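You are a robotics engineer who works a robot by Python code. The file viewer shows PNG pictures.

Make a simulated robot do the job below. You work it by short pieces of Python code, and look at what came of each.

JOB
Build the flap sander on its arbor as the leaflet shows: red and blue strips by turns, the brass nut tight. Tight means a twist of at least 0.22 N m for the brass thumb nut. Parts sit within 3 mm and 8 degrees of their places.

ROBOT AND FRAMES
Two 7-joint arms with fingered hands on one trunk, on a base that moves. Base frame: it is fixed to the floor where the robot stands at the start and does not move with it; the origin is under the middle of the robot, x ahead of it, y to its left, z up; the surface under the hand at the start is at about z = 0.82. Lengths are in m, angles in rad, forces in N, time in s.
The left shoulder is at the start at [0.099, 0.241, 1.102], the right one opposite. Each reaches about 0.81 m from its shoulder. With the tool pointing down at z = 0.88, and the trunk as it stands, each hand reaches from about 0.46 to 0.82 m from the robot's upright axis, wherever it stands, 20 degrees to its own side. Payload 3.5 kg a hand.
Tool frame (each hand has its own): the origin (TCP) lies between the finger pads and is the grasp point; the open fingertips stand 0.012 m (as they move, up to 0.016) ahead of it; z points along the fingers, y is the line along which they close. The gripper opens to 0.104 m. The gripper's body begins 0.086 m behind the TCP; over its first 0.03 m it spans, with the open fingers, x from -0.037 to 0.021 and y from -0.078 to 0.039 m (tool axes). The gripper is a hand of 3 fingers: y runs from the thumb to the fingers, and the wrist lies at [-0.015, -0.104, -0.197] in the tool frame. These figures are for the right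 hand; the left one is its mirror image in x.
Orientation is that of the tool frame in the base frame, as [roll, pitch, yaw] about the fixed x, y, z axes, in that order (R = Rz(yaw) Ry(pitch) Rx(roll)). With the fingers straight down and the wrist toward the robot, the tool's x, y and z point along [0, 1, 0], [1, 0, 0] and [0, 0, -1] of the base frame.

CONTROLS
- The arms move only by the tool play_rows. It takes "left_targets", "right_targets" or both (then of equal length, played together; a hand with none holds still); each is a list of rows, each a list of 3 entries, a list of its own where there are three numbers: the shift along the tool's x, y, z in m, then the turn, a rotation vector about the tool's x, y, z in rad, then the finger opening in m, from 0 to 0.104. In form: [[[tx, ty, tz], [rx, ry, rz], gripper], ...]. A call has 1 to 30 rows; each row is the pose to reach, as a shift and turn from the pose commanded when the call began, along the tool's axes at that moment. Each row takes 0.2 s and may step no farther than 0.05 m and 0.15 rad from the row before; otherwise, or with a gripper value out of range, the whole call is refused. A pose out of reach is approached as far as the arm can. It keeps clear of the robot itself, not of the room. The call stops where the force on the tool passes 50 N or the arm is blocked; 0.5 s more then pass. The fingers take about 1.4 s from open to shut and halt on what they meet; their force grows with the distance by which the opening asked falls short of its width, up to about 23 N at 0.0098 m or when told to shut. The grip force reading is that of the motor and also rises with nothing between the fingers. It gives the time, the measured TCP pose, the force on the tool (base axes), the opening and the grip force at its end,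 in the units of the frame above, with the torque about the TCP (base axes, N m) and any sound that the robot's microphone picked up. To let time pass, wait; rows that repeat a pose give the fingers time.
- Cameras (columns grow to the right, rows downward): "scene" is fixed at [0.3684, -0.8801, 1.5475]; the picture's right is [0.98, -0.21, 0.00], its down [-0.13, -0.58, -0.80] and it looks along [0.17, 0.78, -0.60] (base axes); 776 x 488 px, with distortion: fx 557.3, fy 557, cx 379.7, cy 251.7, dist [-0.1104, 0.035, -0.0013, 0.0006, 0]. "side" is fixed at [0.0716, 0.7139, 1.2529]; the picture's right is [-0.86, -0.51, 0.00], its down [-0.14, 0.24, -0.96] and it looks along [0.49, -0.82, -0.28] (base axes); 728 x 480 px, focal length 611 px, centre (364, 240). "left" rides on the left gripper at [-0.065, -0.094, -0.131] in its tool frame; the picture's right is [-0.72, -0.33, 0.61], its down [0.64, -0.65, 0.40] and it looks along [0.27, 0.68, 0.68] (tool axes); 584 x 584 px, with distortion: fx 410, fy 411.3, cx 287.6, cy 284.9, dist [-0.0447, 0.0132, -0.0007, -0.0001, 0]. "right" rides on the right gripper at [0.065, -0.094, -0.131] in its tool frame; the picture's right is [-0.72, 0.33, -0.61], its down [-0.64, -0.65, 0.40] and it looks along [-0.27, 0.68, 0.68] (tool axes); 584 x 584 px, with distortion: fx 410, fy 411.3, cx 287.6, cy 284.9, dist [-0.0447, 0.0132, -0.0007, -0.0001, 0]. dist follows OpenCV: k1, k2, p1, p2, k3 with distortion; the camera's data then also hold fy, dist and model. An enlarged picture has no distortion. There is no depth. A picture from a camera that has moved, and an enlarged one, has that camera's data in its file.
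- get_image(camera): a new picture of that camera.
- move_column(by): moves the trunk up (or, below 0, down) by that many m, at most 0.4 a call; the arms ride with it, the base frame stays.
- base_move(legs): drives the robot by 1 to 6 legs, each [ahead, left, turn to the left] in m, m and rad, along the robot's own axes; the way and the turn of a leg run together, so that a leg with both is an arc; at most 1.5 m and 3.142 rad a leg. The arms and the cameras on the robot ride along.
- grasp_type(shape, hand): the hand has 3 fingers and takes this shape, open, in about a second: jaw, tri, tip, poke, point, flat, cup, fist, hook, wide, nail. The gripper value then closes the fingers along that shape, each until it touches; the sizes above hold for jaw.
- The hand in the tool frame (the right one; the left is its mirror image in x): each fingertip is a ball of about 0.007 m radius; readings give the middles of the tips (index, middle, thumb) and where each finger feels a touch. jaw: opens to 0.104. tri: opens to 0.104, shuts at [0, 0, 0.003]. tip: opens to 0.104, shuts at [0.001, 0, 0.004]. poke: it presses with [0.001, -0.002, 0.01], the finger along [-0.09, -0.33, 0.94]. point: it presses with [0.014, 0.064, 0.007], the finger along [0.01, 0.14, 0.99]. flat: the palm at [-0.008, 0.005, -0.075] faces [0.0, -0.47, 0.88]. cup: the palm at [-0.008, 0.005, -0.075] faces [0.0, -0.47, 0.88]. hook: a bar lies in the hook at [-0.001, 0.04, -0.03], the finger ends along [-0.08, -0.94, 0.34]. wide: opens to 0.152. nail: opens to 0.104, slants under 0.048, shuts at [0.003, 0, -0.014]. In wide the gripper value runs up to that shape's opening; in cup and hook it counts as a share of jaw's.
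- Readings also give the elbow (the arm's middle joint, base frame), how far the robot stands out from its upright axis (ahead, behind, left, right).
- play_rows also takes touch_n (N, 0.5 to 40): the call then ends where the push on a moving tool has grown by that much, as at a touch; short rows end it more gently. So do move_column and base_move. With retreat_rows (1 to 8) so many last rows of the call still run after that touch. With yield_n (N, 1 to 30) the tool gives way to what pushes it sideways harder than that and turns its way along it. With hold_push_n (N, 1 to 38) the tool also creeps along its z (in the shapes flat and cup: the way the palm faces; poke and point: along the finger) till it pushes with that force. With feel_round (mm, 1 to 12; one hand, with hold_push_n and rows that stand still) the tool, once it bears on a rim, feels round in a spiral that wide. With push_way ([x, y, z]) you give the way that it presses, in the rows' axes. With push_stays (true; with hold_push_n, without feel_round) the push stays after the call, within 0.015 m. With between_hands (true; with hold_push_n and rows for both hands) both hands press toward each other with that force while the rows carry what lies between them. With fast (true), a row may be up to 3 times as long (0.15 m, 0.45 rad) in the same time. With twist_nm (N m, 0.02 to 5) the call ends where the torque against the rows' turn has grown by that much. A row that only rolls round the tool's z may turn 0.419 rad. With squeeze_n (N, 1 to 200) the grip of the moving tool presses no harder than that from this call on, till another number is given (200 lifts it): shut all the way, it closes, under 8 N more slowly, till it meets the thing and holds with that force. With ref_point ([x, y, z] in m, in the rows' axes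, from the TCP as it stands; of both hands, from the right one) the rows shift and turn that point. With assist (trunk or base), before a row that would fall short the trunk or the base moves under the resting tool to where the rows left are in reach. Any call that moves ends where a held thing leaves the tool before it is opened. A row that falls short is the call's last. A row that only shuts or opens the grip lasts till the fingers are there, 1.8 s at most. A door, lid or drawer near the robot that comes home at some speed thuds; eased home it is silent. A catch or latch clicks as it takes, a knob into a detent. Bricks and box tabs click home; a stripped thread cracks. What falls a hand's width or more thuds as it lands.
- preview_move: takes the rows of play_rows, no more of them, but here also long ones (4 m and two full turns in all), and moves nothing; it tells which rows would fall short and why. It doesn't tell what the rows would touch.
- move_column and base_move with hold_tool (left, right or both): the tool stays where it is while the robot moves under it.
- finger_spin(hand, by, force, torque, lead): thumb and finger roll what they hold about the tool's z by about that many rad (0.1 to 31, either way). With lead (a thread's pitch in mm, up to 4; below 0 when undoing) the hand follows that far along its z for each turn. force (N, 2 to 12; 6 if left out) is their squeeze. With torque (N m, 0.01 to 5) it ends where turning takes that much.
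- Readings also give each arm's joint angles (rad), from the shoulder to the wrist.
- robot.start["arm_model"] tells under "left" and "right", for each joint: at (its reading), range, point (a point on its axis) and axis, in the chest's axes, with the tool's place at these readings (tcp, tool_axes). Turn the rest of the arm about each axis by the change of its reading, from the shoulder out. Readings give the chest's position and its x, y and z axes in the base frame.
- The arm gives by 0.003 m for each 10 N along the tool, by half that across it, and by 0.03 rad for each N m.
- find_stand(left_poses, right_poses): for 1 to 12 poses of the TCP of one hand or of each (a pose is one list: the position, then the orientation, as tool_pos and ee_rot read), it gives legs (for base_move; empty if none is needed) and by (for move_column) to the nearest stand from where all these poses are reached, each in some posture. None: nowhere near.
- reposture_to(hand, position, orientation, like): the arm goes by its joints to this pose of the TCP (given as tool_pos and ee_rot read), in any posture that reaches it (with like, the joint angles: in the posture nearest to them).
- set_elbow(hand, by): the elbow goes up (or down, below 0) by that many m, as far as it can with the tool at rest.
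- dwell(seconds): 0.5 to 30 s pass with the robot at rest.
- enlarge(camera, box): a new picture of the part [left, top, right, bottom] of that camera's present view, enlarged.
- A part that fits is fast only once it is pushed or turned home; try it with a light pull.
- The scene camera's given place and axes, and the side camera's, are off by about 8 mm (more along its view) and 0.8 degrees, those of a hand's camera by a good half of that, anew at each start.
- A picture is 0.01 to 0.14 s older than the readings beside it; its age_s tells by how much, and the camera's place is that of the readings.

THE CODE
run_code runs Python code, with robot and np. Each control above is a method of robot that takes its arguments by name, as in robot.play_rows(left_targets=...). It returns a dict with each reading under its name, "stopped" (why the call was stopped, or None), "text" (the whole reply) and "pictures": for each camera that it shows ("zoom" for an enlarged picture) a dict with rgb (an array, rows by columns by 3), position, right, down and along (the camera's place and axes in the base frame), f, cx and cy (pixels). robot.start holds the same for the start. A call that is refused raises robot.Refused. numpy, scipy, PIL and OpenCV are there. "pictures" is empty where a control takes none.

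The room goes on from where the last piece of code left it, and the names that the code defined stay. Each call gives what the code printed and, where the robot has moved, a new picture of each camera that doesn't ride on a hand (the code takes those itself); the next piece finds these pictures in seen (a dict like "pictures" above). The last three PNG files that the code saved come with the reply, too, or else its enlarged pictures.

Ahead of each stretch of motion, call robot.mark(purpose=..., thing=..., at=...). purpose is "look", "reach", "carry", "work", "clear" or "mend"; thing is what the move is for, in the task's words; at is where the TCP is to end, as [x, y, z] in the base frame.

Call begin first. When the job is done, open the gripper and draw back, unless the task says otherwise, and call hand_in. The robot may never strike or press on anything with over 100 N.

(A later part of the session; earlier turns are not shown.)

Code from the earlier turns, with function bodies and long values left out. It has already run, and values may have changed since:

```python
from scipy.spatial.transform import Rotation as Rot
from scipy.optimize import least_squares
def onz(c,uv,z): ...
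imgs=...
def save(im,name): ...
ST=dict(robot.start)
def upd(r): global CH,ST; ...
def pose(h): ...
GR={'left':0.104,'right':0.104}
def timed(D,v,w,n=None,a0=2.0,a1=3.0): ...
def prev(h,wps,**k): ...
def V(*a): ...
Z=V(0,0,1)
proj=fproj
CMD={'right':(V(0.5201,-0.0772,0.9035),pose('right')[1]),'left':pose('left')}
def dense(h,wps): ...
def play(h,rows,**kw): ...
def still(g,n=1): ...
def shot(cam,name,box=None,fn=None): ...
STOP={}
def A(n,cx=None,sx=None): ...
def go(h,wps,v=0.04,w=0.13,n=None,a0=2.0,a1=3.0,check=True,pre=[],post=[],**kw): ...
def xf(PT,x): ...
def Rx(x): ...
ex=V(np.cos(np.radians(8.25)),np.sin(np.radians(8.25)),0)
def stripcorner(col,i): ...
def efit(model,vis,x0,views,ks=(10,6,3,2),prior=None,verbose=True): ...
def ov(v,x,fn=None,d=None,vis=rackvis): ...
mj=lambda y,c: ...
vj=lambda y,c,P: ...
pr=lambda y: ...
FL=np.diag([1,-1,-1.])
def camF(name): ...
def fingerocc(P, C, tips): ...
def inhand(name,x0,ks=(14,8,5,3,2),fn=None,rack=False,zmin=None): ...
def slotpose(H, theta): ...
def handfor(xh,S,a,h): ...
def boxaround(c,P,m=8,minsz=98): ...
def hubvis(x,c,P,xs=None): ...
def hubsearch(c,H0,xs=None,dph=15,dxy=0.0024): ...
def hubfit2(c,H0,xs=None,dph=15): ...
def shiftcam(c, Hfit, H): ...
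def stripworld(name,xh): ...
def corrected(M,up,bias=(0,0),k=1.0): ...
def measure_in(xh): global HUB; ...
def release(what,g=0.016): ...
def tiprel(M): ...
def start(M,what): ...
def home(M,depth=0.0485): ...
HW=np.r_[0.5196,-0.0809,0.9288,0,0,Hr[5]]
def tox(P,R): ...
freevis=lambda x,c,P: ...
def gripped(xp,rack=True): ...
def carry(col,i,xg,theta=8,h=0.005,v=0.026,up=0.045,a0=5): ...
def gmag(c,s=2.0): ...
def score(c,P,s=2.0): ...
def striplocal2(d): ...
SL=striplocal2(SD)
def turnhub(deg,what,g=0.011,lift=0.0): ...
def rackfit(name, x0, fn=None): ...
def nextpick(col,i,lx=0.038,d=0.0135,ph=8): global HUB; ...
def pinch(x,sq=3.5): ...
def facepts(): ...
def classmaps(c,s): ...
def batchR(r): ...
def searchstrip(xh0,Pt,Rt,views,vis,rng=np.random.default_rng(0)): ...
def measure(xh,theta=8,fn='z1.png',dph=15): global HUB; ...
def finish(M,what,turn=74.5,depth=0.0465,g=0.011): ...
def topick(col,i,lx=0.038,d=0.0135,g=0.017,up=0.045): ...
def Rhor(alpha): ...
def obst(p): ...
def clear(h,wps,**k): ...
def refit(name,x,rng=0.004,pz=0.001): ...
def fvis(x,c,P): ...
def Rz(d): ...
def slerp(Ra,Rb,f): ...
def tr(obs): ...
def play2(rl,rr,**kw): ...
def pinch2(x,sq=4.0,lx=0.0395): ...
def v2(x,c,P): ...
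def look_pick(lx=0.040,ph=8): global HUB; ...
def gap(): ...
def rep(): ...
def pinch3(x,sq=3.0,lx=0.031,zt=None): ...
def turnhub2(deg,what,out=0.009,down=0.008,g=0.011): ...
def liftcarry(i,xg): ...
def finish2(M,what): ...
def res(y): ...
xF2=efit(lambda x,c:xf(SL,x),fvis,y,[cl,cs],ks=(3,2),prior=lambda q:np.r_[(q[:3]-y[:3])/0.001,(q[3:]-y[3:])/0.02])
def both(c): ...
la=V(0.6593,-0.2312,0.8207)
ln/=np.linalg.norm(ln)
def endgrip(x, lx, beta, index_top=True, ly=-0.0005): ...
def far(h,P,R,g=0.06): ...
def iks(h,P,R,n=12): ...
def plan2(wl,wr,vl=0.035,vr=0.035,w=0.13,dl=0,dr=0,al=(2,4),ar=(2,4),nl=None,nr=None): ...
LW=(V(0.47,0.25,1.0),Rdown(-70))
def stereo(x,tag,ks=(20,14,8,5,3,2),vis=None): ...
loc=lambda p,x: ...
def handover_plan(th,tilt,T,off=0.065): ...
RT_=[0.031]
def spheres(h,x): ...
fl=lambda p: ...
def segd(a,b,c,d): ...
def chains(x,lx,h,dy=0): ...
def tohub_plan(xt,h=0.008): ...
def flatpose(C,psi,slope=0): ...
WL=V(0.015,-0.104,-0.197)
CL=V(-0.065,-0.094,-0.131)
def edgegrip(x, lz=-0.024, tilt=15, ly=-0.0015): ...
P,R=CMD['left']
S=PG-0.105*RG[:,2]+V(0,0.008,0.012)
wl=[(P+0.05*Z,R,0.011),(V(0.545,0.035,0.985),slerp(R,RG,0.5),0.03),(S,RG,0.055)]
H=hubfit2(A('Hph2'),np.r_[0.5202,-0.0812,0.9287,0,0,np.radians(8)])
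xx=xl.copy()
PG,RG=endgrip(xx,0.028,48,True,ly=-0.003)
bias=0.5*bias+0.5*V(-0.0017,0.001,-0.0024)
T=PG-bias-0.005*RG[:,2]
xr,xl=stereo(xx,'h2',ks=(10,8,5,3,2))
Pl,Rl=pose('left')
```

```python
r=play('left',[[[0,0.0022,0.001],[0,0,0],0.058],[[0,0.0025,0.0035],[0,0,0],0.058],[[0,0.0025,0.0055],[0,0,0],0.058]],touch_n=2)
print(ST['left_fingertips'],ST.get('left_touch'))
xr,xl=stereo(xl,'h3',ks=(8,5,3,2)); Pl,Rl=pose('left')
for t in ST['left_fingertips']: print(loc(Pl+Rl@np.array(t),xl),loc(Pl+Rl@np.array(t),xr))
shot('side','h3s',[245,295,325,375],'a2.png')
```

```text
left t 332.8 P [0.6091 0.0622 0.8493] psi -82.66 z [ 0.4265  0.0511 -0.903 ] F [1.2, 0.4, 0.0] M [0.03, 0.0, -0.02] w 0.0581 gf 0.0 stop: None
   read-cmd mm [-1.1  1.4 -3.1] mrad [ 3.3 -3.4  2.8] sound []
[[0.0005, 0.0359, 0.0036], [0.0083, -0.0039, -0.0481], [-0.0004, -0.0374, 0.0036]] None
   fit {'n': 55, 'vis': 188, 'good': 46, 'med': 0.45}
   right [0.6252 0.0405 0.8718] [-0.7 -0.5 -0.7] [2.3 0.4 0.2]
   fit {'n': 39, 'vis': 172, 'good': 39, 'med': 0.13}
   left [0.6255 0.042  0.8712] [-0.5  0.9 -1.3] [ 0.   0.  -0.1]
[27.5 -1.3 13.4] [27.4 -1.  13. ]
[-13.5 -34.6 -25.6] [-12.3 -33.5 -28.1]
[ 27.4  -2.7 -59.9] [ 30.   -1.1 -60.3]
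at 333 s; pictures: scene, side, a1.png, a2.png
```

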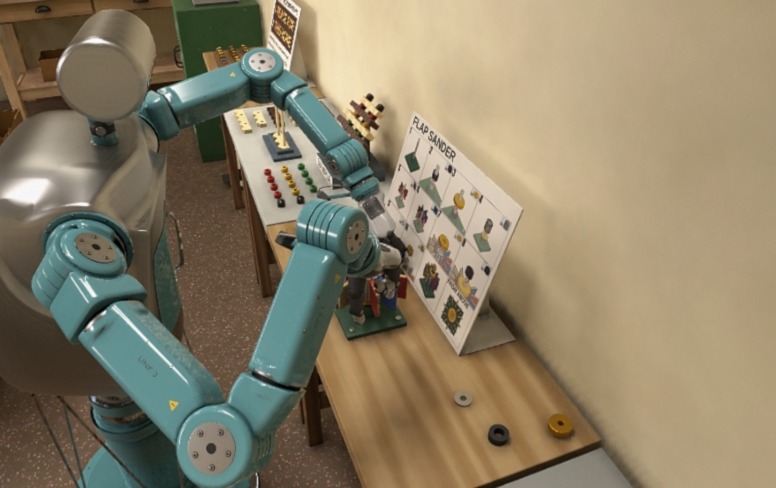

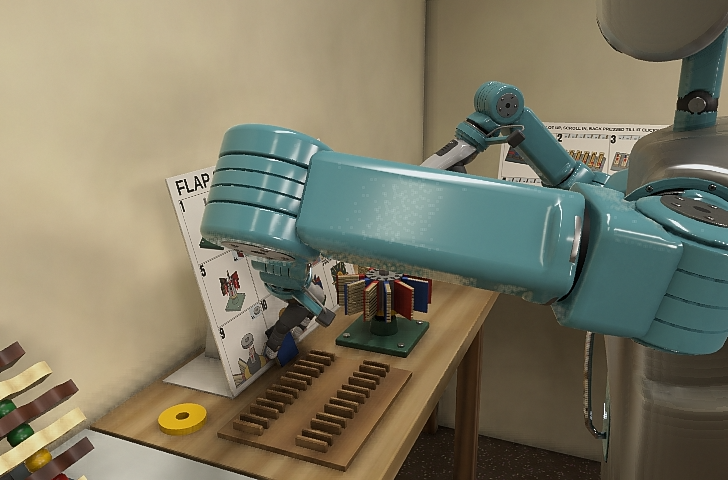

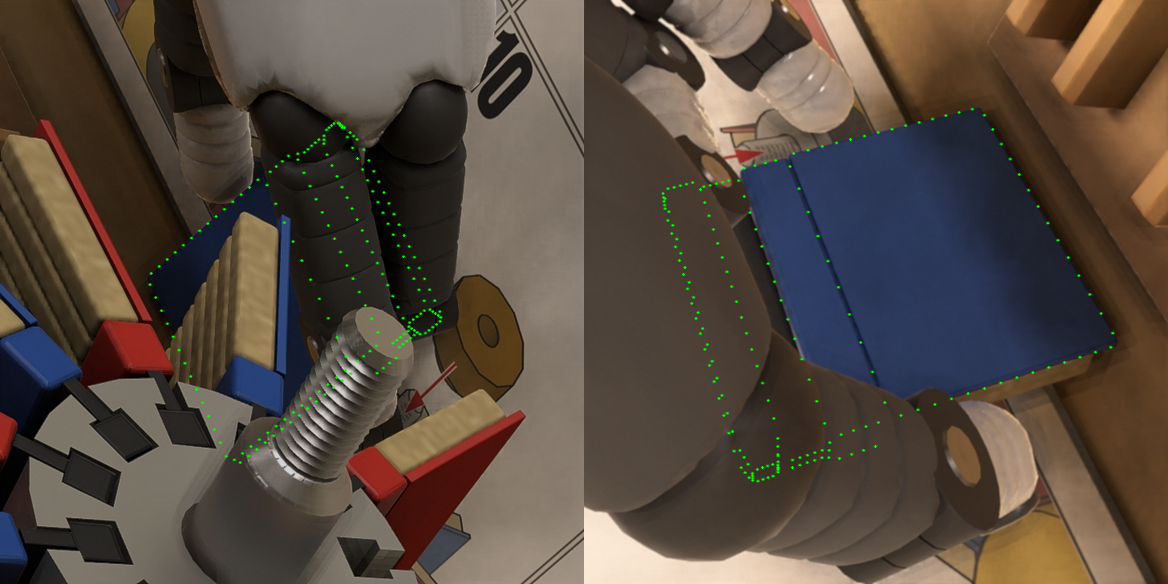

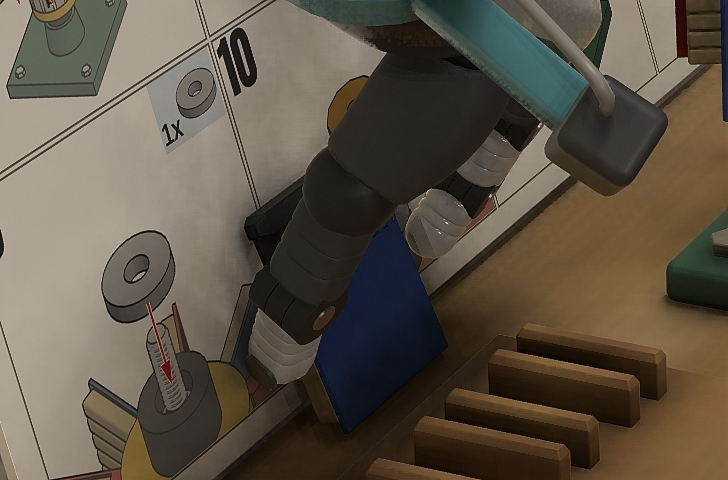

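```python
r=play('left',[[[0.0003,-0.0013,0.0003],[0,0,0],0.0]]*3,squeeze_n=3.5); print(ST['left_fingertips'],ST.get('left_touch'))
if ST['left_gripper_force']<2.3: play('left',still(0.0,2)); print(ST['left_fingertips'],ST.get('left_touch'))
t=ST.get('left_touch'); assert t and t[0] is not None and t[2] is not None
print('span',t[0][1]-t[2][1])
assert abs(t[0][1]-t[2][1]-0.049)<0.003 and ST['left_gripper_force']>2.3
P,R=CMD['left']; u=0.8*Z-0.8*ex
robot.mark(purpose='mend',thing='fallen blue strip, leaning',at=(P+0.016*u).tolist())
r=play('left',[[(R.T@(h*u)).tolist(),[0,0,0],0.0] for h in (0.002,0.005,0.010,0.016)]); print(ST['left_fingertips'],ST.get('left_touch'))
x0=xl.copy(); x0[:3]+=0.016*u
xr,xl=stereo(x0,'h4')
Pl,Rl=pose('left')
for t in ST['left_touch']:
    if t: print(loc(Pl+Rl@np.array(t),xl))
```

```text
left t 333.9 P [0.6078 0.0629 0.851 ] psi -82.63 z [ 0.4266  0.0506 -0.903 ] F [0.4, -0.2, 1.6] M [-0.02, 0.03, 0.0] w 0.0468 gf 3.4 stop: None
   read-cmd mm [-2.6  0.8 -1.3] mrad [ 2.4 -3.5  3.3] sound []
[[0.0006, 0.0291, 0.0032], [0.0091, -0.0038, -0.0499], [0.0003, -0.0318, 0.0032]] [[-0.0002, 0.0248, 0.0041], None, [-0.0003, -0.0253, 0.0028]]
span 0.0501
left t 335.1 P [0.5965 0.0621 0.8628] psi -82.63 z [ 0.4266  0.0506 -0.903 ] F [0.1, 0.5, -0.1] M [-0.02, 0.01, 0.0] w 0.046 gf 3.5 stop: None
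   read-cmd mm [-1.2  1.8 -2.3] mrad [ 2.4 -3.5  3.3] sound []
[[0.0006, 0.0291, 0.0032], [0.0085, -0.0038, -0.0527], [0.0003, -0.0318, 0.0032]] [[0.0002, 0.0238, 0.0041], None, [0.0002, -0.0265, 0.003]]
   fit {'n': 52, 'vis': 186, 'good': 44, 'med': 0.26}
   right [0.6121 0.04   0.8864] [-0.7 -0.2  2.4] [-3.2  2.9 -3.1]
   fit {'n': 43, 'vis': 172, 'good': 43, 'med': 0.08}
   left [0.6133 0.0412 0.8844] [0.5 1.1 0.5] [-0.1 -0.  -0.5]
[27.8 -1.4  0.6]
[ 26.6  -2.8 -49.7]
at 335 s; pictures: scene, side, a1.png
```

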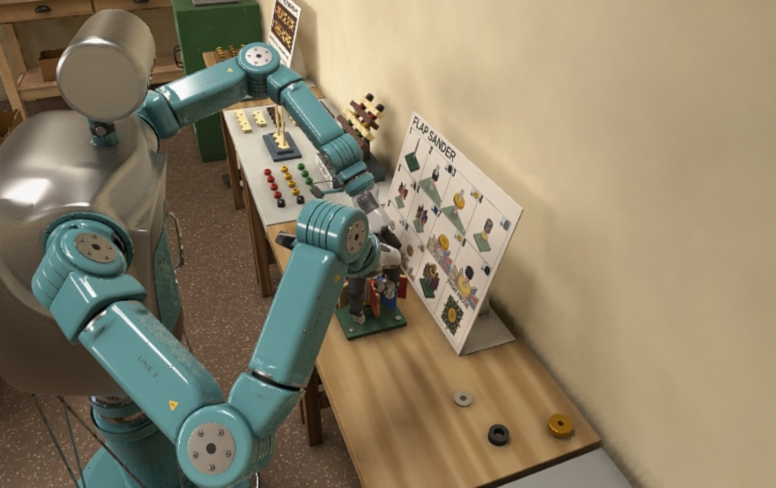

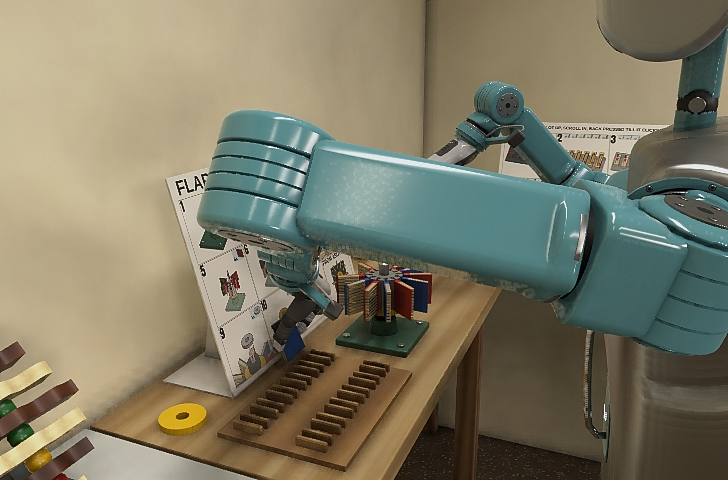

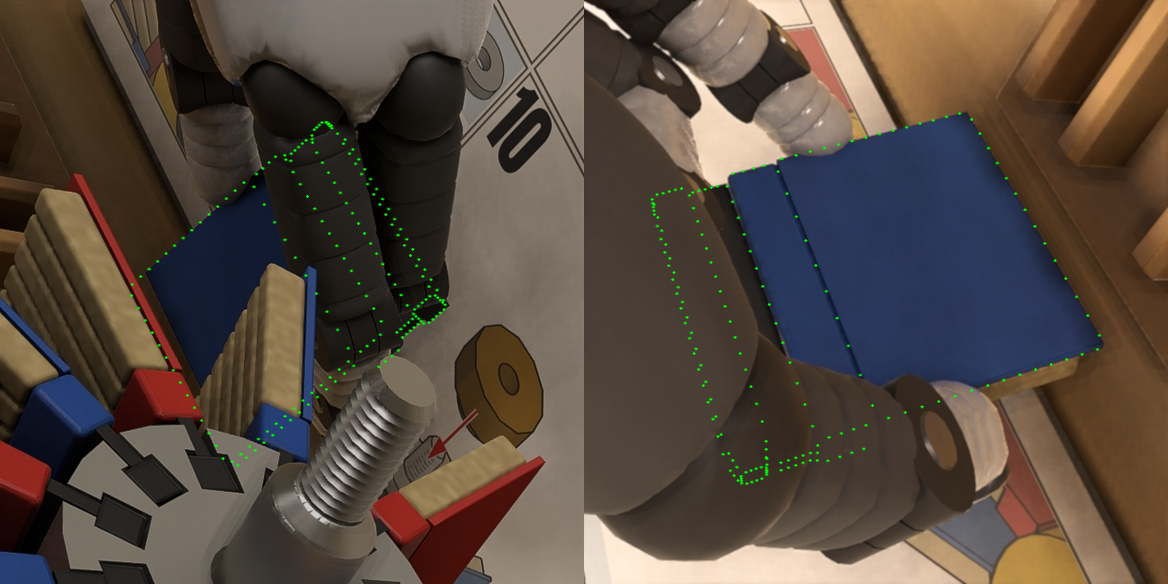

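```python
SINL=(Rl.T@(xl[:3]-Pl),Rl.T@Rx(xl))
xf_=flatpose(V(0.459,0.115,0.8444),-45); RT=Rx(xf_)@SINL[1].T; T=xf_[:3]-RT@SINL[0]-V(-0.0017,0.0012,-0.002)
P,R=CMD['left']
wl=[(P+V(-0.022,0.002,0.02),R),(V(0.51,0.09,0.885),slerp(R,RT,0.4)),(T+V(0.008,-0.003,0.03),slerp(R,RT,0.93)),(T+0.005*Z,RT)]
prev('left',wl,v=0.02,w=0.1); clear('left',wl)
X=timed(dense('left',wl),0.02,0.1,None,2,4)
K=np.array([[-0.003,0.003,0],[-0.003,0.003,-0.05],[0.055,0.004,0],[0.055,0.004,-0.05]])
low=[]
for x_ in X:
    Rh=R@Rot.from_rotvec(x_[3:6]).as_matrix(); Q=(K@SINL[1].T+SINL[0])@Rh.T+x_[:3]; low.append(np.round(Q[Q[:,2].argmin()][[0,2]],3).tolist())
print(low)
assert all(z>0.846 or x_>0.57 for x_,z in low)
robot.mark(purpose='mend',thing='fallen blue strip, laid flat for a new grip',at=T.tolist())
r=go('left',wl,v=0.02,w=0.1,a0=2,a1=4); print(ST['left_fingertips'],ST.get('left_touch'))
Pl,Rl=pose('left'); x0=tox(Pl+Rl@SINL[0],Rl@SINL[1])
shot('left','h5l'); shot('left','h5lz',boxaround(A('h5l'),xf(SL,x0)[0],25)); c=A('h5lz')
xl=efit(lambda x,c:xf(SL,x),fvis,x0,[c],ks=(20,14,8,5,3,2),prior=lambda q:np.r_[(q[:3]-x0[:3])/0.002,(q[3:]-x0[3:])/0.04]); ov(c,xl,'a1.png',None,fvis)
print(np.round(K@Rx(xl).T+xl[:3],4)); shot('side','h5s',[300,335,400,435],'a2.png')
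```

```text
17 rows
every row is in reach
left fingertips at the last pose, as now bent (base frame): [[0.476, 0.089, 0.851], [0.485, 0.144, 0.888], [0.434, 0.133, 0.853]]
   clearance {'wheel': (np.float64(0.019), 'fingers'), 'arbor': (np.float64(0.088), 'fingers'), 'leaflet': (np.float64(0.034), 'fingers'), 'table': (np.float64(0.037), 'fingers')}
[[0.588, 0.836], [0.575, 0.844], [0.555, 0.85], [0.538, 0.853], [0.522, 0.854], [0.509, 0.854], [0.496, 0.855], [0.485, 0.856], [0.474, 0.857], [0.465, 0.859], [0.457, 0.861], [0.449, 0.862], [0.442, 0.863], [0.434, 0.862], [0.428, 0.859], [0.423, 0.854], [0.42, 0.849], [0.455, 0.847]]
left t 339.2 P [0.4563 0.1121 0.8529] psi -45.43 z [-0.4814 -0.4637 -0.7438] F [-0.2, 0.5, -0.4] M [0.01, -0.01, 0.0] w 0.046 gf 3.3 stop: None
   read-cmd mm [-3.6  1.7 -3.4] mrad [-1.8 -0.1  2.8] sound []
[[0.0006, 0.0291, 0.0032], [0.0085, -0.0038, -0.0527], [0.0003, -0.0318, 0.0032]] [[0.0, 0.0242, 0.0037], None, [0.0003, -0.026, 0.0031]]
   fit {'n': 38, 'vis': 172, 'good': 38, 'med': 0.13}
[[0.4921 0.1143 0.8449]
 [0.4566 0.1496 0.8442]
 [0.4512 0.0732 0.8434]
 [0.4158 0.1084 0.8426]]
at 339 s; pictures: scene, side, a1.png, a2.png
```

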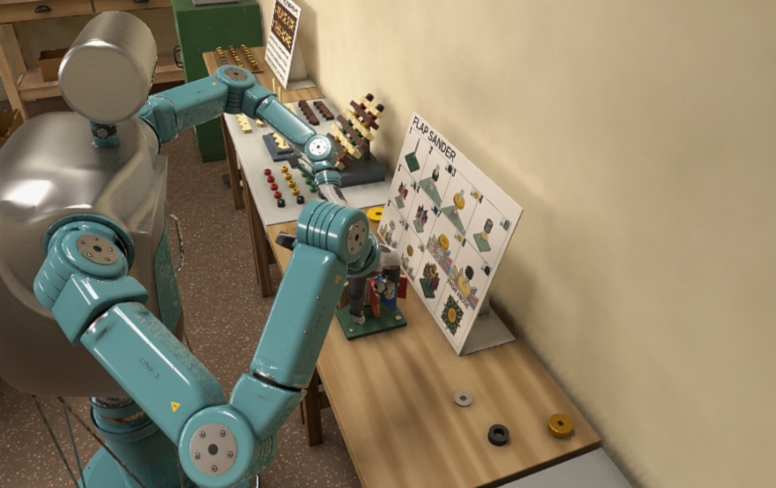

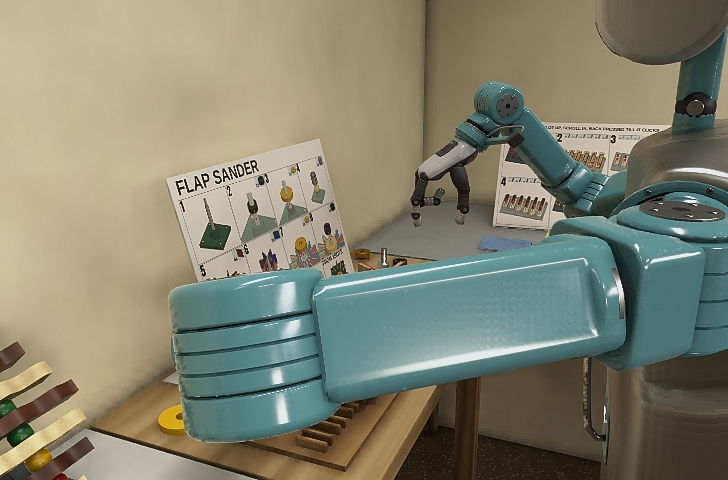

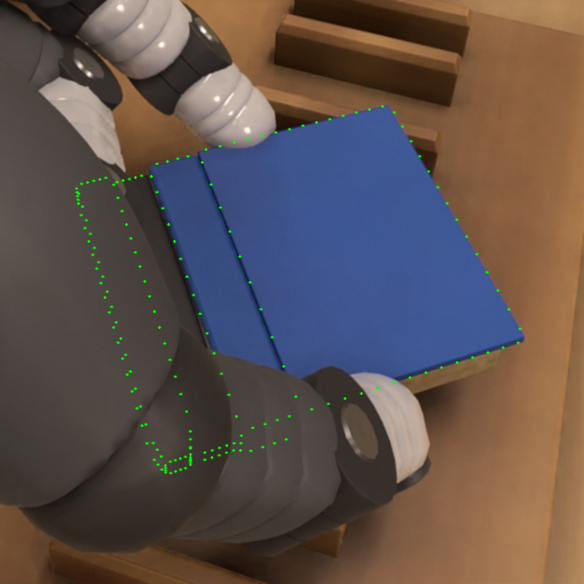

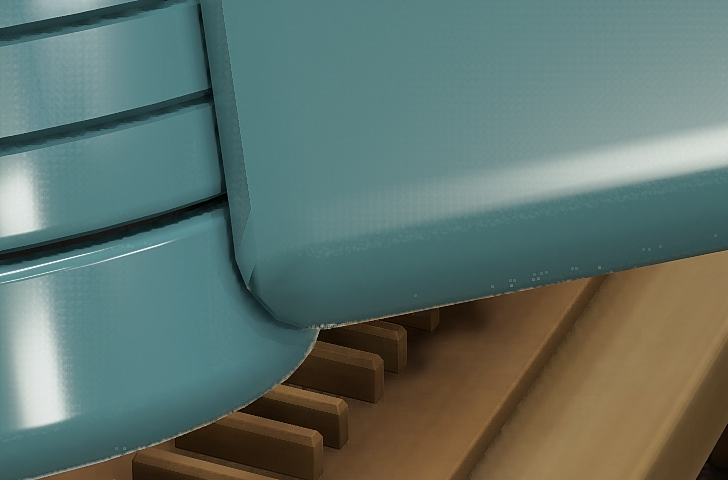

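```python
P,R=CMD['left']
r=play('left',[[(R.T@(-h*Z)).tolist(),[0,0,0],0.0] for h in (0.002,0.003)],touch_n=2)
robot.mark(purpose='clear',thing='fallen blue strip',at=CMD['left'][0].tolist())
play('left',still(0.060,2)); print(ST['left_fingertips'],ST.get('left_touch'))
x0=xl.copy(); x0[2]-=0.003
shot('left','h6lz',boxaround(A('h5l'),xf(SL,xl)[0],25)); c=A('h6lz')
xl=efit(lambda x,c:xf(SL,x),fvis,x0,[c],ks=(20,14,8,5,3,2),prior=lambda q:np.r_[(q[:3]-x0[:3])/0.002,(q[3:]-x0[3:])/0.04]); ov(c,xl,'a1.png',None,fvis)
print(np.round(K@Rx(xl).T+xl[:3],4))
PG,RG=edgegrip(xl,tilt=10); print(PG,RG)
P,R=CMD['left']
wl=[(P+0.04*Z-0.015*R[:,2],R,0.06),(V(0.47,0.19,0.97),slerp(R,LW[1],0.5),0.06),(LW[0],LW[1],0.06)]
P0,R0_=CMD['right']
wr=[(V(0.47,-0.16,1.03),slerp(R0_,RG,0.3),0.066),(V(0.44,0.04,1.02),slerp(R0_,RG,0.9),0.066),(PG-0.10*RG[:,2],RG,0.066),(PG-0.04*RG[:,2],RG,0.066)]
RT_[0]=0.04
rl,rr,ok=plan2(wl,wr,vl=0.035,vr=0.04,dr=0)
```

```text
left t 340.0 P [0.4573 0.113  0.8515] psi -45.43 z [-0.4814 -0.4637 -0.7438] F [-0.5, -0.3, 2.4] M [-0.01, -0.01, 0.0] w 0.0459 gf 3.8 stop: None
   read-cmd mm [-2.6  2.6 -1.8] mrad [-1.8 -0.1  2.8] sound []
left t 341.5 P [0.4573 0.1128 0.8512] psi -45.43 z [-0.4826 -0.4625 -0.7437] F [-0.2, -0.1, -0.3] M [-0.01, 0.01, 0.0] w 0.0619 gf 0.0 stop: None
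   read-cmd mm [-2.6  2.4 -2.1] mrad [-0.2  1.4  2.8] sound []
[[0.0004, 0.0371, 0.0041], [0.0093, -0.0042, -0.0483], [0.0002, -0.0377, 0.0031]] None
   fit {'n': 42, 'vis': 172, 'good': 42, 'med': 0.14}
[[0.4914 0.1166 0.8417]
 [0.4556 0.1515 0.8399]
 [0.4509 0.075  0.8399]
 [0.4151 0.1099 0.8381]]
[0.4532 0.1131 0.8483] [[-0.6988  0.6974  0.1594]
 [ 0.6839  0.7166 -0.1369]
 [-0.2097  0.0134 -0.9777]]
rows {'left': 11, 'right': 15}
every row is in reach
   clearance {'wheel': (np.float64(0.081), 'fingers'), 'arbor': (np.float64(0.15), 'fingers'), 'leaflet': (np.float64(0.085), 'knuckles'), 'table': (np.float64(0.037), 'fingers')}
   clearance {'wheel': (np.float64(0.081), 'fingers'), 'arbor': (np.float64(0.064), 'fingers'), 'leaflet': (np.float64(0.136), 'fingers'), 'table': (np.float64(0.076), 'fingers')}
   hands apart (0.037, 'fingers', 'knuckles') 11
at 342 s; pictures: scene, side, a1.png
```

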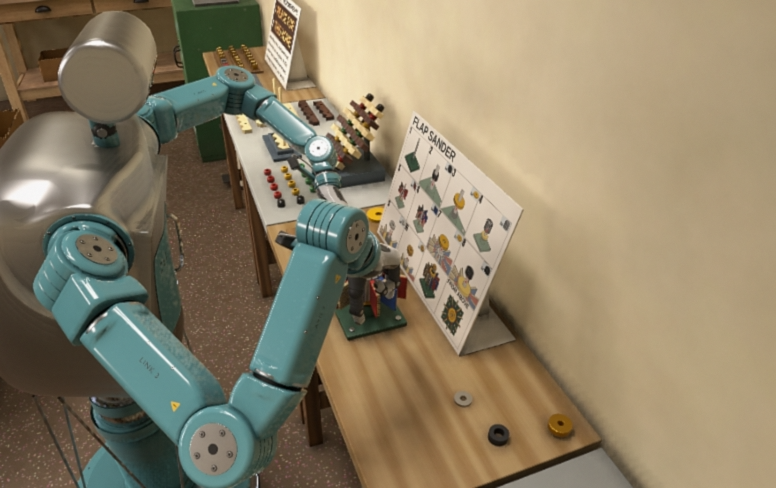

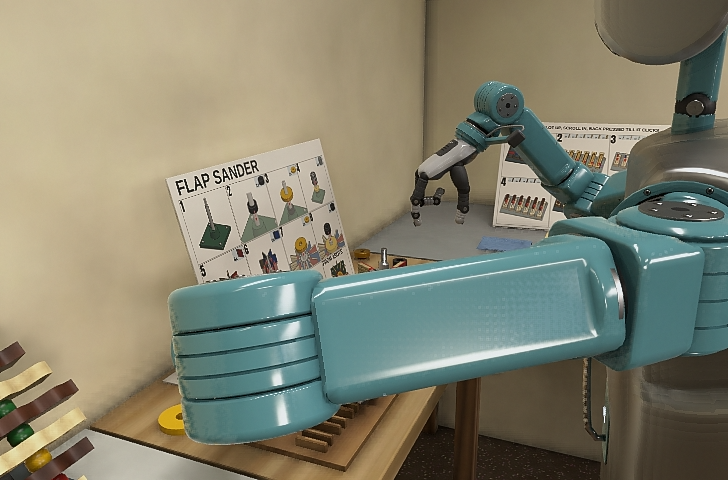

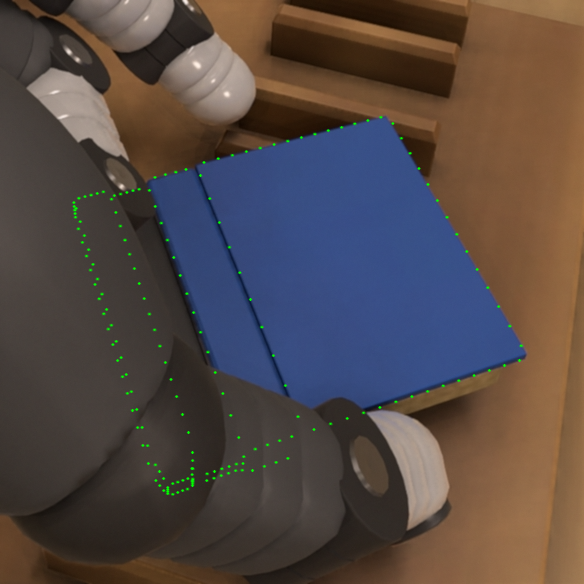

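```python
Cc=xl[:3]+Rx(xl)@V(0.022,0,-0.025); Cc[2]=0.8442; zt_=Rx(xl)[:,2]; xF3=flatpose(Cc,np.degrees(np.arctan2(zt_[1],zt_[0])))
PG,RG=edgegrip(xF3,tilt=10)
wr=[(V(0.47,-0.16,1.03),slerp(R0_,RG,0.3),0.066),(V(0.44,0.04,1.015),slerp(R0_,RG,0.9),0.066),(PG-0.09*RG[:,2],RG,0.066),(PG-0.035*RG[:,2],RG,0.066)]
rl,rr,ok=plan2(wl,wr,vl=0.035,vr=0.04,dr=1); assert ok
robot.mark(purpose='mend',thing='fallen blue strip, new grip by the right hand',at=PG.tolist())
r=play2(rl,rr)
xr,xl=stereo(xF3,'k1'); print(ST['right_fingertips'],ST['right_joint angles'])
r=upd(robot.grasp_type(shape='jaw',hand='left')); GR['left']=0.104; print(ST['left_fingertips'],ST['left_tool_pos'],ST['right_tool_pos'])
save(imgs['k1r'][1]['rgb'],'a2.png')
```

```text
rows {'left': 11, 'right': 16}
every row is in reach
   clearance {'wheel': (np.float64(0.081), 'fingers'), 'arbor': (np.float64(0.15), 'fingers'), 'leaflet': (np.float64(0.085), 'knuckles'), 'table': (np.float64(0.037), 'fingers')}
   clearance {'wheel': (np.float64(0.081), 'fingers'), 'arbor': (np.float64(0.063), 'fingers'), 'leaflet': (np.float64(0.132), 'fingers'), 'table': (np.float64(0.072), 'fingers')}
   hands apart (0.039, 'fingers', 'knuckles') 12
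left t 345.0 P [0.4678 0.2517 0.997 ] psi -69.72 z [ 0.0034 -0.0005 -1.    ] F [0.1, 0.2, 0.0] M [0.0, 0.02, 0.0] w 0.0617 gf 0.0 stop: None
   read-cmd mm [-2.2  1.7 -3. ] mrad [-0.5 -3.4  4.9] sound []
right t 345.0 P [0.4507 0.1161 0.8834] psi 45.61 z [ 0.1263 -0.1241 -0.9842] F [0.6, -0.3, 0.6] M [-0.01, 0.01, 0.01] w 0.0665 gf 0.0 stop: None
   read-cmd mm [ 1.6 -1.2 -0.2] mrad [-2.7 -2.2 -2.4] sound []
   fit {'n': 70, 'vis': 160, 'good': 60, 'med': 0.26}
   right [0.4936 0.1154 0.8438] [ 4.4  1.  -0.4] [ 0.6 -3.7  2.2]
   fit {'n': 60, 'vis': 170, 'good': 55, 'med': 0.29}
   left [0.4897 0.1164 0.8467] [0.5 1.9 2.5] [ 0.3 -0.7  0.5]
[[-0.0001, 0.0393, 0.0038], [-0.0092, -0.0038, -0.0466], [0.0007, -0.0405, 0.0027]] [1.559, 0.026, -1.445, 1.84, 0.756, -1.496, 0.895]
[[-0.0064, 0.058, 0.0029], [0.0109, 0.0512, 0.0049], [-0.0011, -0.059, 0.0021]] [0.4678, 0.2518, 0.997] [0.4507, 0.1161, 0.8838]
at 346 s; pictures: scene, side, a1.png, a2.png
```

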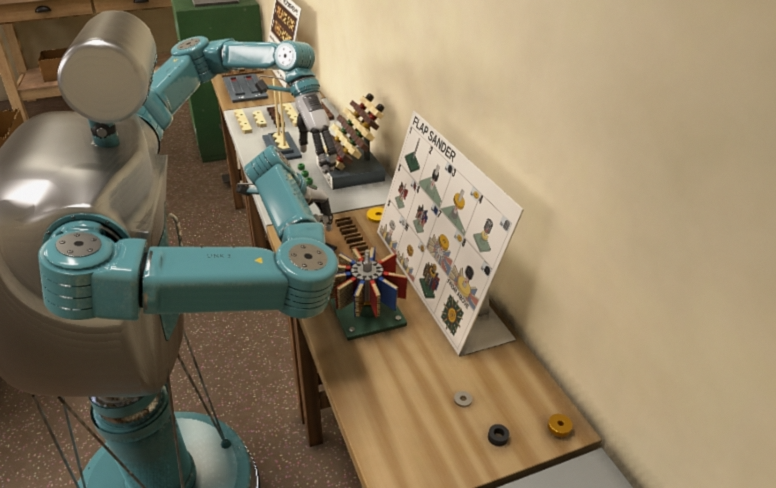

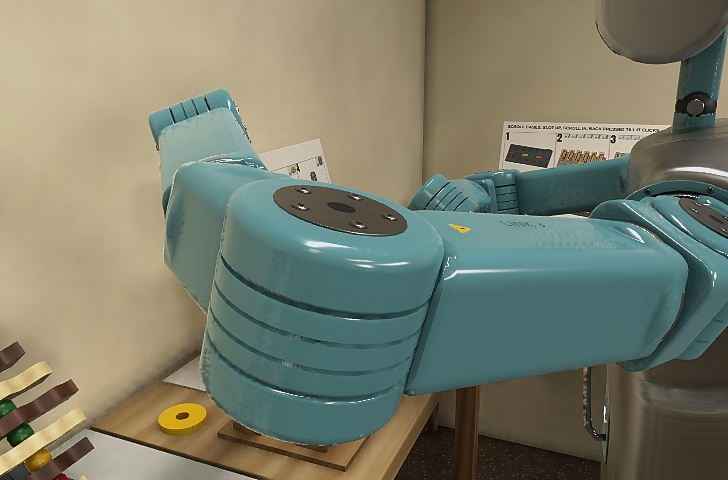

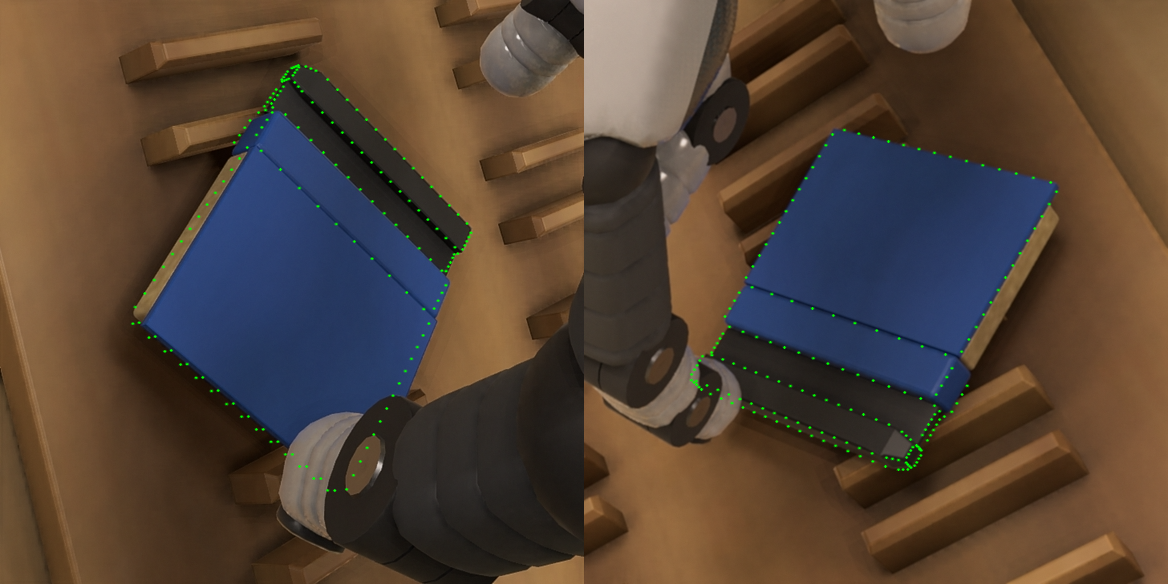

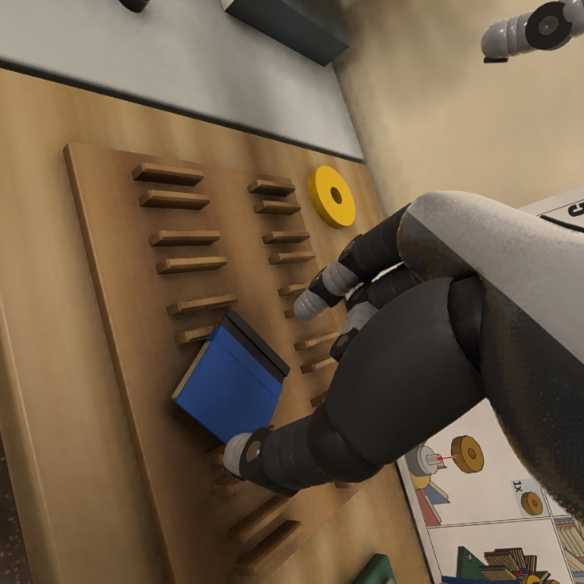

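```python
c=A('k1rz')
Lp=np.array([[0.0549,-0.004,-0.0499],[0.0184,-0.004,-0.0499],[0.0184,-0.004,0],[0.0092,-0.00385,0],[0.0092,-0.00385,-0.0499]]); Lu=np.array([[141,324],[257,148],[437,321],[449,282],[279,112]])
def res(y): return np.r_[(proj(c,Lp@Rx(y).T+y[:3])-Lu).ravel(),(y[:3]-xF3[:3])/0.002,(y[3:]-xF3[3:])/0.02]
y=least_squares(res,xF3,x_scale=0.001).x
xr=efit(lambda x,c:xf(SL,x),fvis,y,[c],ks=(5,3,2),prior=lambda q:np.r_[(q[:3]-y[:3])/0.001,(q[3:]-y[3:])/0.01]); ov(c,xr,'a1.png',None,fvis)
print(np.round(K@Rx(xr).T+xr[:3],4)); print(np.round(K@Rx(xl).T+xl[:3],4))
PG,RG=edgegrip(xr,tilt=10,ly=-0.002); Pr,Rr=pose('right'); d=Rr.T@(PG-Pr); rv=Rot.from_matrix(Rr.T@RG).as_rotvec(); print(PG,d,np.degrees(rv))
for u in(-0.0405,0.0395): print(PG+RG@V(0,u,0.0033))
for uv in ((235,475),(322,25),(255,565)): print(onz(c,np.array(uv,float),0.8405))
```

```text
fit {'n': 56, 'vis': 160, 'good': 51, 'med': 0.29}
[[0.4944 0.1172 0.8417]
 [0.4591 0.1526 0.8408]
 [0.4534 0.0762 0.8394]
 [0.4181 0.1116 0.8386]]
[[0.4919 0.1186 0.8437]
 [0.4563 0.1537 0.8435]
 [0.4511 0.0773 0.8418]
 [0.4155 0.1125 0.8415]]
[0.4563 0.1141 0.8491] [0.0009 0.0025 0.0351] [-1.1093 -0.8217  0.9158]
[0.4281 0.0851 0.845 ]
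[0.4847 0.1416 0.8467]
[0.4355 0.0856 0.8405]
[0.4705 0.1615 0.8405]
[0.4369 0.0717 0.8405]
at 346 s; pictures: a1.png
```

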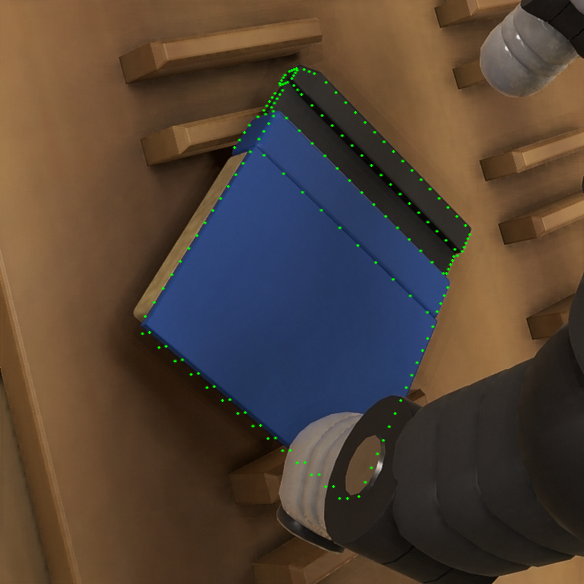

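```python
xm=xr.copy(); xm[:2]=0.6*xr[:2]+0.4*xl[:2]; xm[2]=0.8447; xm[3:]=0.5*(xr[3:]+xF3[3:])
PG,RG=edgegrip(xm,lz=-0.0265,tilt=10,ly=-0.002); d=Rr.T@(PG-Pr); rv=Rot.from_matrix(Rr.T@RG).as_rotvec(); print(d,np.degrees(rv))
rows=[[[d[0]*min(1,2*f),d[1]*min(1,2*f),d[2]*f],(rv*min(1,2*f)).tolist(),0.066] for f in (0.15,0.42,0.7,0.9,1.0)]
r=play('right',rows,touch_n=2.5); print(ST['right_fingertips'],ST.get('right_touch'))
xr,xl=stereo(xm,'k2',ks=(10,8,5,3,2))
Pr,Rr=pose('right')
for t in ST['right_fingertips']: print(loc(Pr+Rr@np.array(t),xr),loc(Pr+Rr@np.array(t),xl))
```

```text
[0.0041 0.002  0.034 ] [-0.5773 -0.3117  0.3931]
right t 349.9 P [0.4516 0.1171 0.849 ] psi 45.56 z [ 0.1329 -0.1146 -0.9845] F [0.1, 0.7, 0.4] M [0.0, -0.03, 0.0] w 0.0665 gf 0.0 stop: None
   read-cmd mm [-0.2 -0.3 -0.4] mrad [3.  2.6 1.7] sound []
[[-0.0001, 0.0393, 0.0038], [-0.0092, -0.0038, -0.0466], [0.0007, -0.0405, 0.0027]] None
   fit {'n': 60, 'vis': 160, 'good': 58, 'med': 0.28}
   right [0.491  0.1153 0.8447] [-0.1 -0.3  0. ] [ 0.4 -0.8 -0.3]
   fit {'n': 61, 'vis': 170, 'good': 59, 'med': 0.16}
   left [0.4895 0.1165 0.846 ] [-1.7  0.9  1.3] [1.6 0.8 0. ]
[-12.6  -1.2 -28.8] [-13.    1.1 -26.8]
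[ 30.3 -52.6 -27.4] [ 29.8 -50.4 -27.3]
[ 67.2  -2.4 -28.7] [ 66.8  -0.3 -27. ]
at 350 s; pictures: scene, side, a1.png
```

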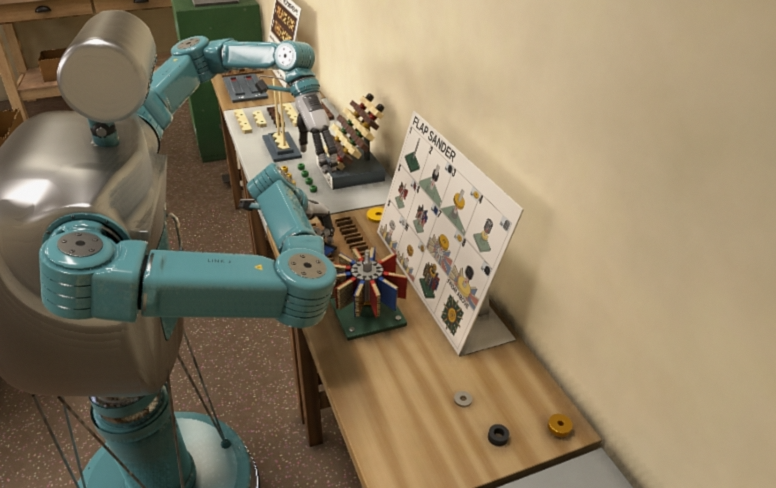

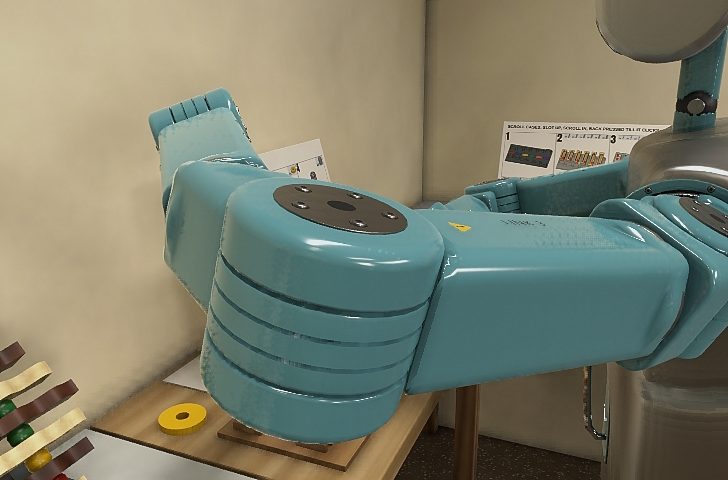

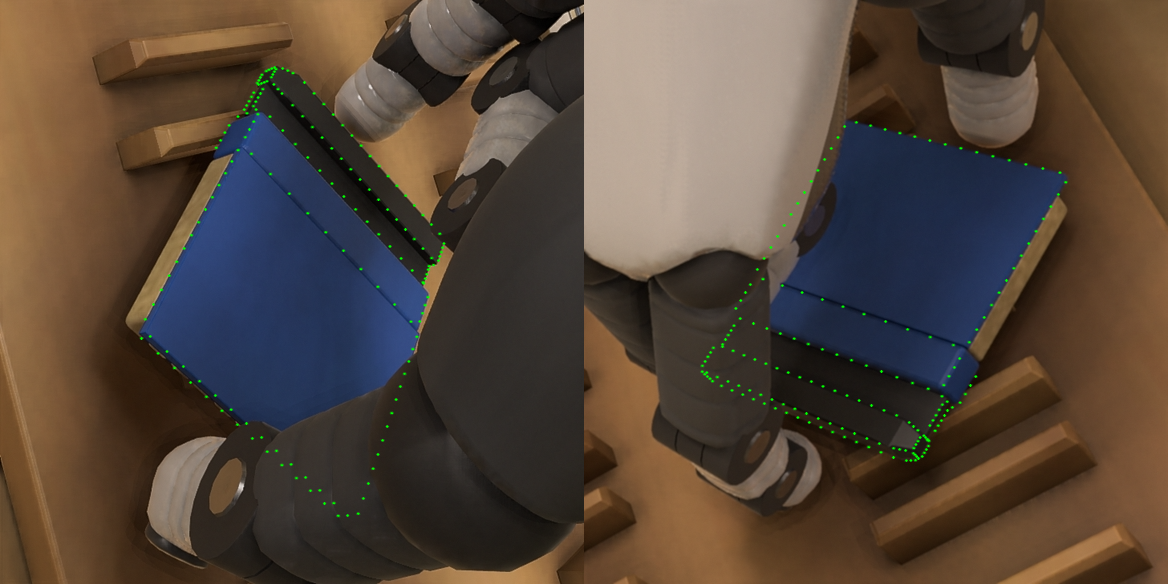

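```python
r=play('right',[[[-0.0005,0.0003,-0.0008],[0,0,0],0.0]]*3,squeeze_n=3.5); print(ST['right_fingertips'],ST.get('right_touch'))
if ST['right_gripper_force']<2.3: play('right',still(0.0,2)); print(ST['right_fingertips'],ST.get('right_touch'))
t=ST.get('right_touch'); assert t and t[0] is not None and t[2] is not None
print('span',t[0][1]-t[2][1])
assert abs(t[0][1]-t[2][1]-0.057)<0.003 and ST['right_gripper_force']>2.3
P,R=CMD['right']; u=Z
robot.mark(purpose='mend',thing='fallen blue strip',at=(P+0.015*u).tolist())
r=play('right',[[(R.T@(h*u)).tolist(),[0,0,0],0.0] for h in (0.002,0.005,0.010,0.015)]); print(ST['right_fingertips'],ST.get('right_touch'))
x0=xr.copy(); x0[:3]+=0.015*u
xr,xl=stereo(x0,'k3',ks=(14,8,5,3,2))
Pr,Rr=pose('right')
for t in ST['right_touch']:
    if t: print(loc(Pr+Rr@np.array(t),xr),loc(Pr+Rr@np.array(t),xl))
```

```text
right t 353.9 P [0.4526 0.1172 0.8504] psi 45.56 z [ 0.1329 -0.1146 -0.9845] F [-0.2, 0.4, 0.1] M [0.02, 0.0, -0.03] w 0.0531 gf 3.8 stop: None
   read-cmd mm [ 0.3 -0.2  0.1] mrad [3.  2.6 1.7] sound []
[[-0.0003, 0.0327, 0.0037], [-0.0091, -0.0044, -0.0526], [-0.0003, -0.0346, 0.0027]] [[-0.0002, 0.0275, 0.004], None, [0.0, -0.0296, 0.0032]]
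span 0.0571
right t 355.1 P [0.4529 0.1183 0.8649] psi 45.56 z [ 0.1329 -0.1146 -0.9845] F [0.2, -0.7, 0.2] M [-0.01, -0.01, 0.0] w 0.0534 gf 3.2 stop: None
   read-cmd mm [ 0.6  0.9 -0.4] mrad [3.  2.6 1.7] sound []
[[-0.0003, 0.0327, 0.0037], [-0.0091, -0.0044, -0.0526], [-0.0003, -0.0346, 0.0027]] [[-0.0001, 0.029, 0.0034], None, [0.0011, -0.0292, 0.0029]]
   fit {'n': 62, 'vis': 160, 'good': 57, 'med': 0.33}
   right [0.4905 0.116  0.8597] [-0.5  0.6 -0. ] [0.8 1.1 2. ]
   fit {'n': 46, 'vis': 169, 'good': 42, 'med': 0.22}
   left [0.4909 0.1154 0.8602] [-0.2  0.1  0.5] [-0.9 -0.   1.4]
[ -4.2  -1.7 -27.9] [ -4.5  -2.3 -28.4]
[ 54.   -4.1 -28.5] [ 53.7  -3.8 -29.4]
at 356 s; pictures: scene, side, a1.png
```

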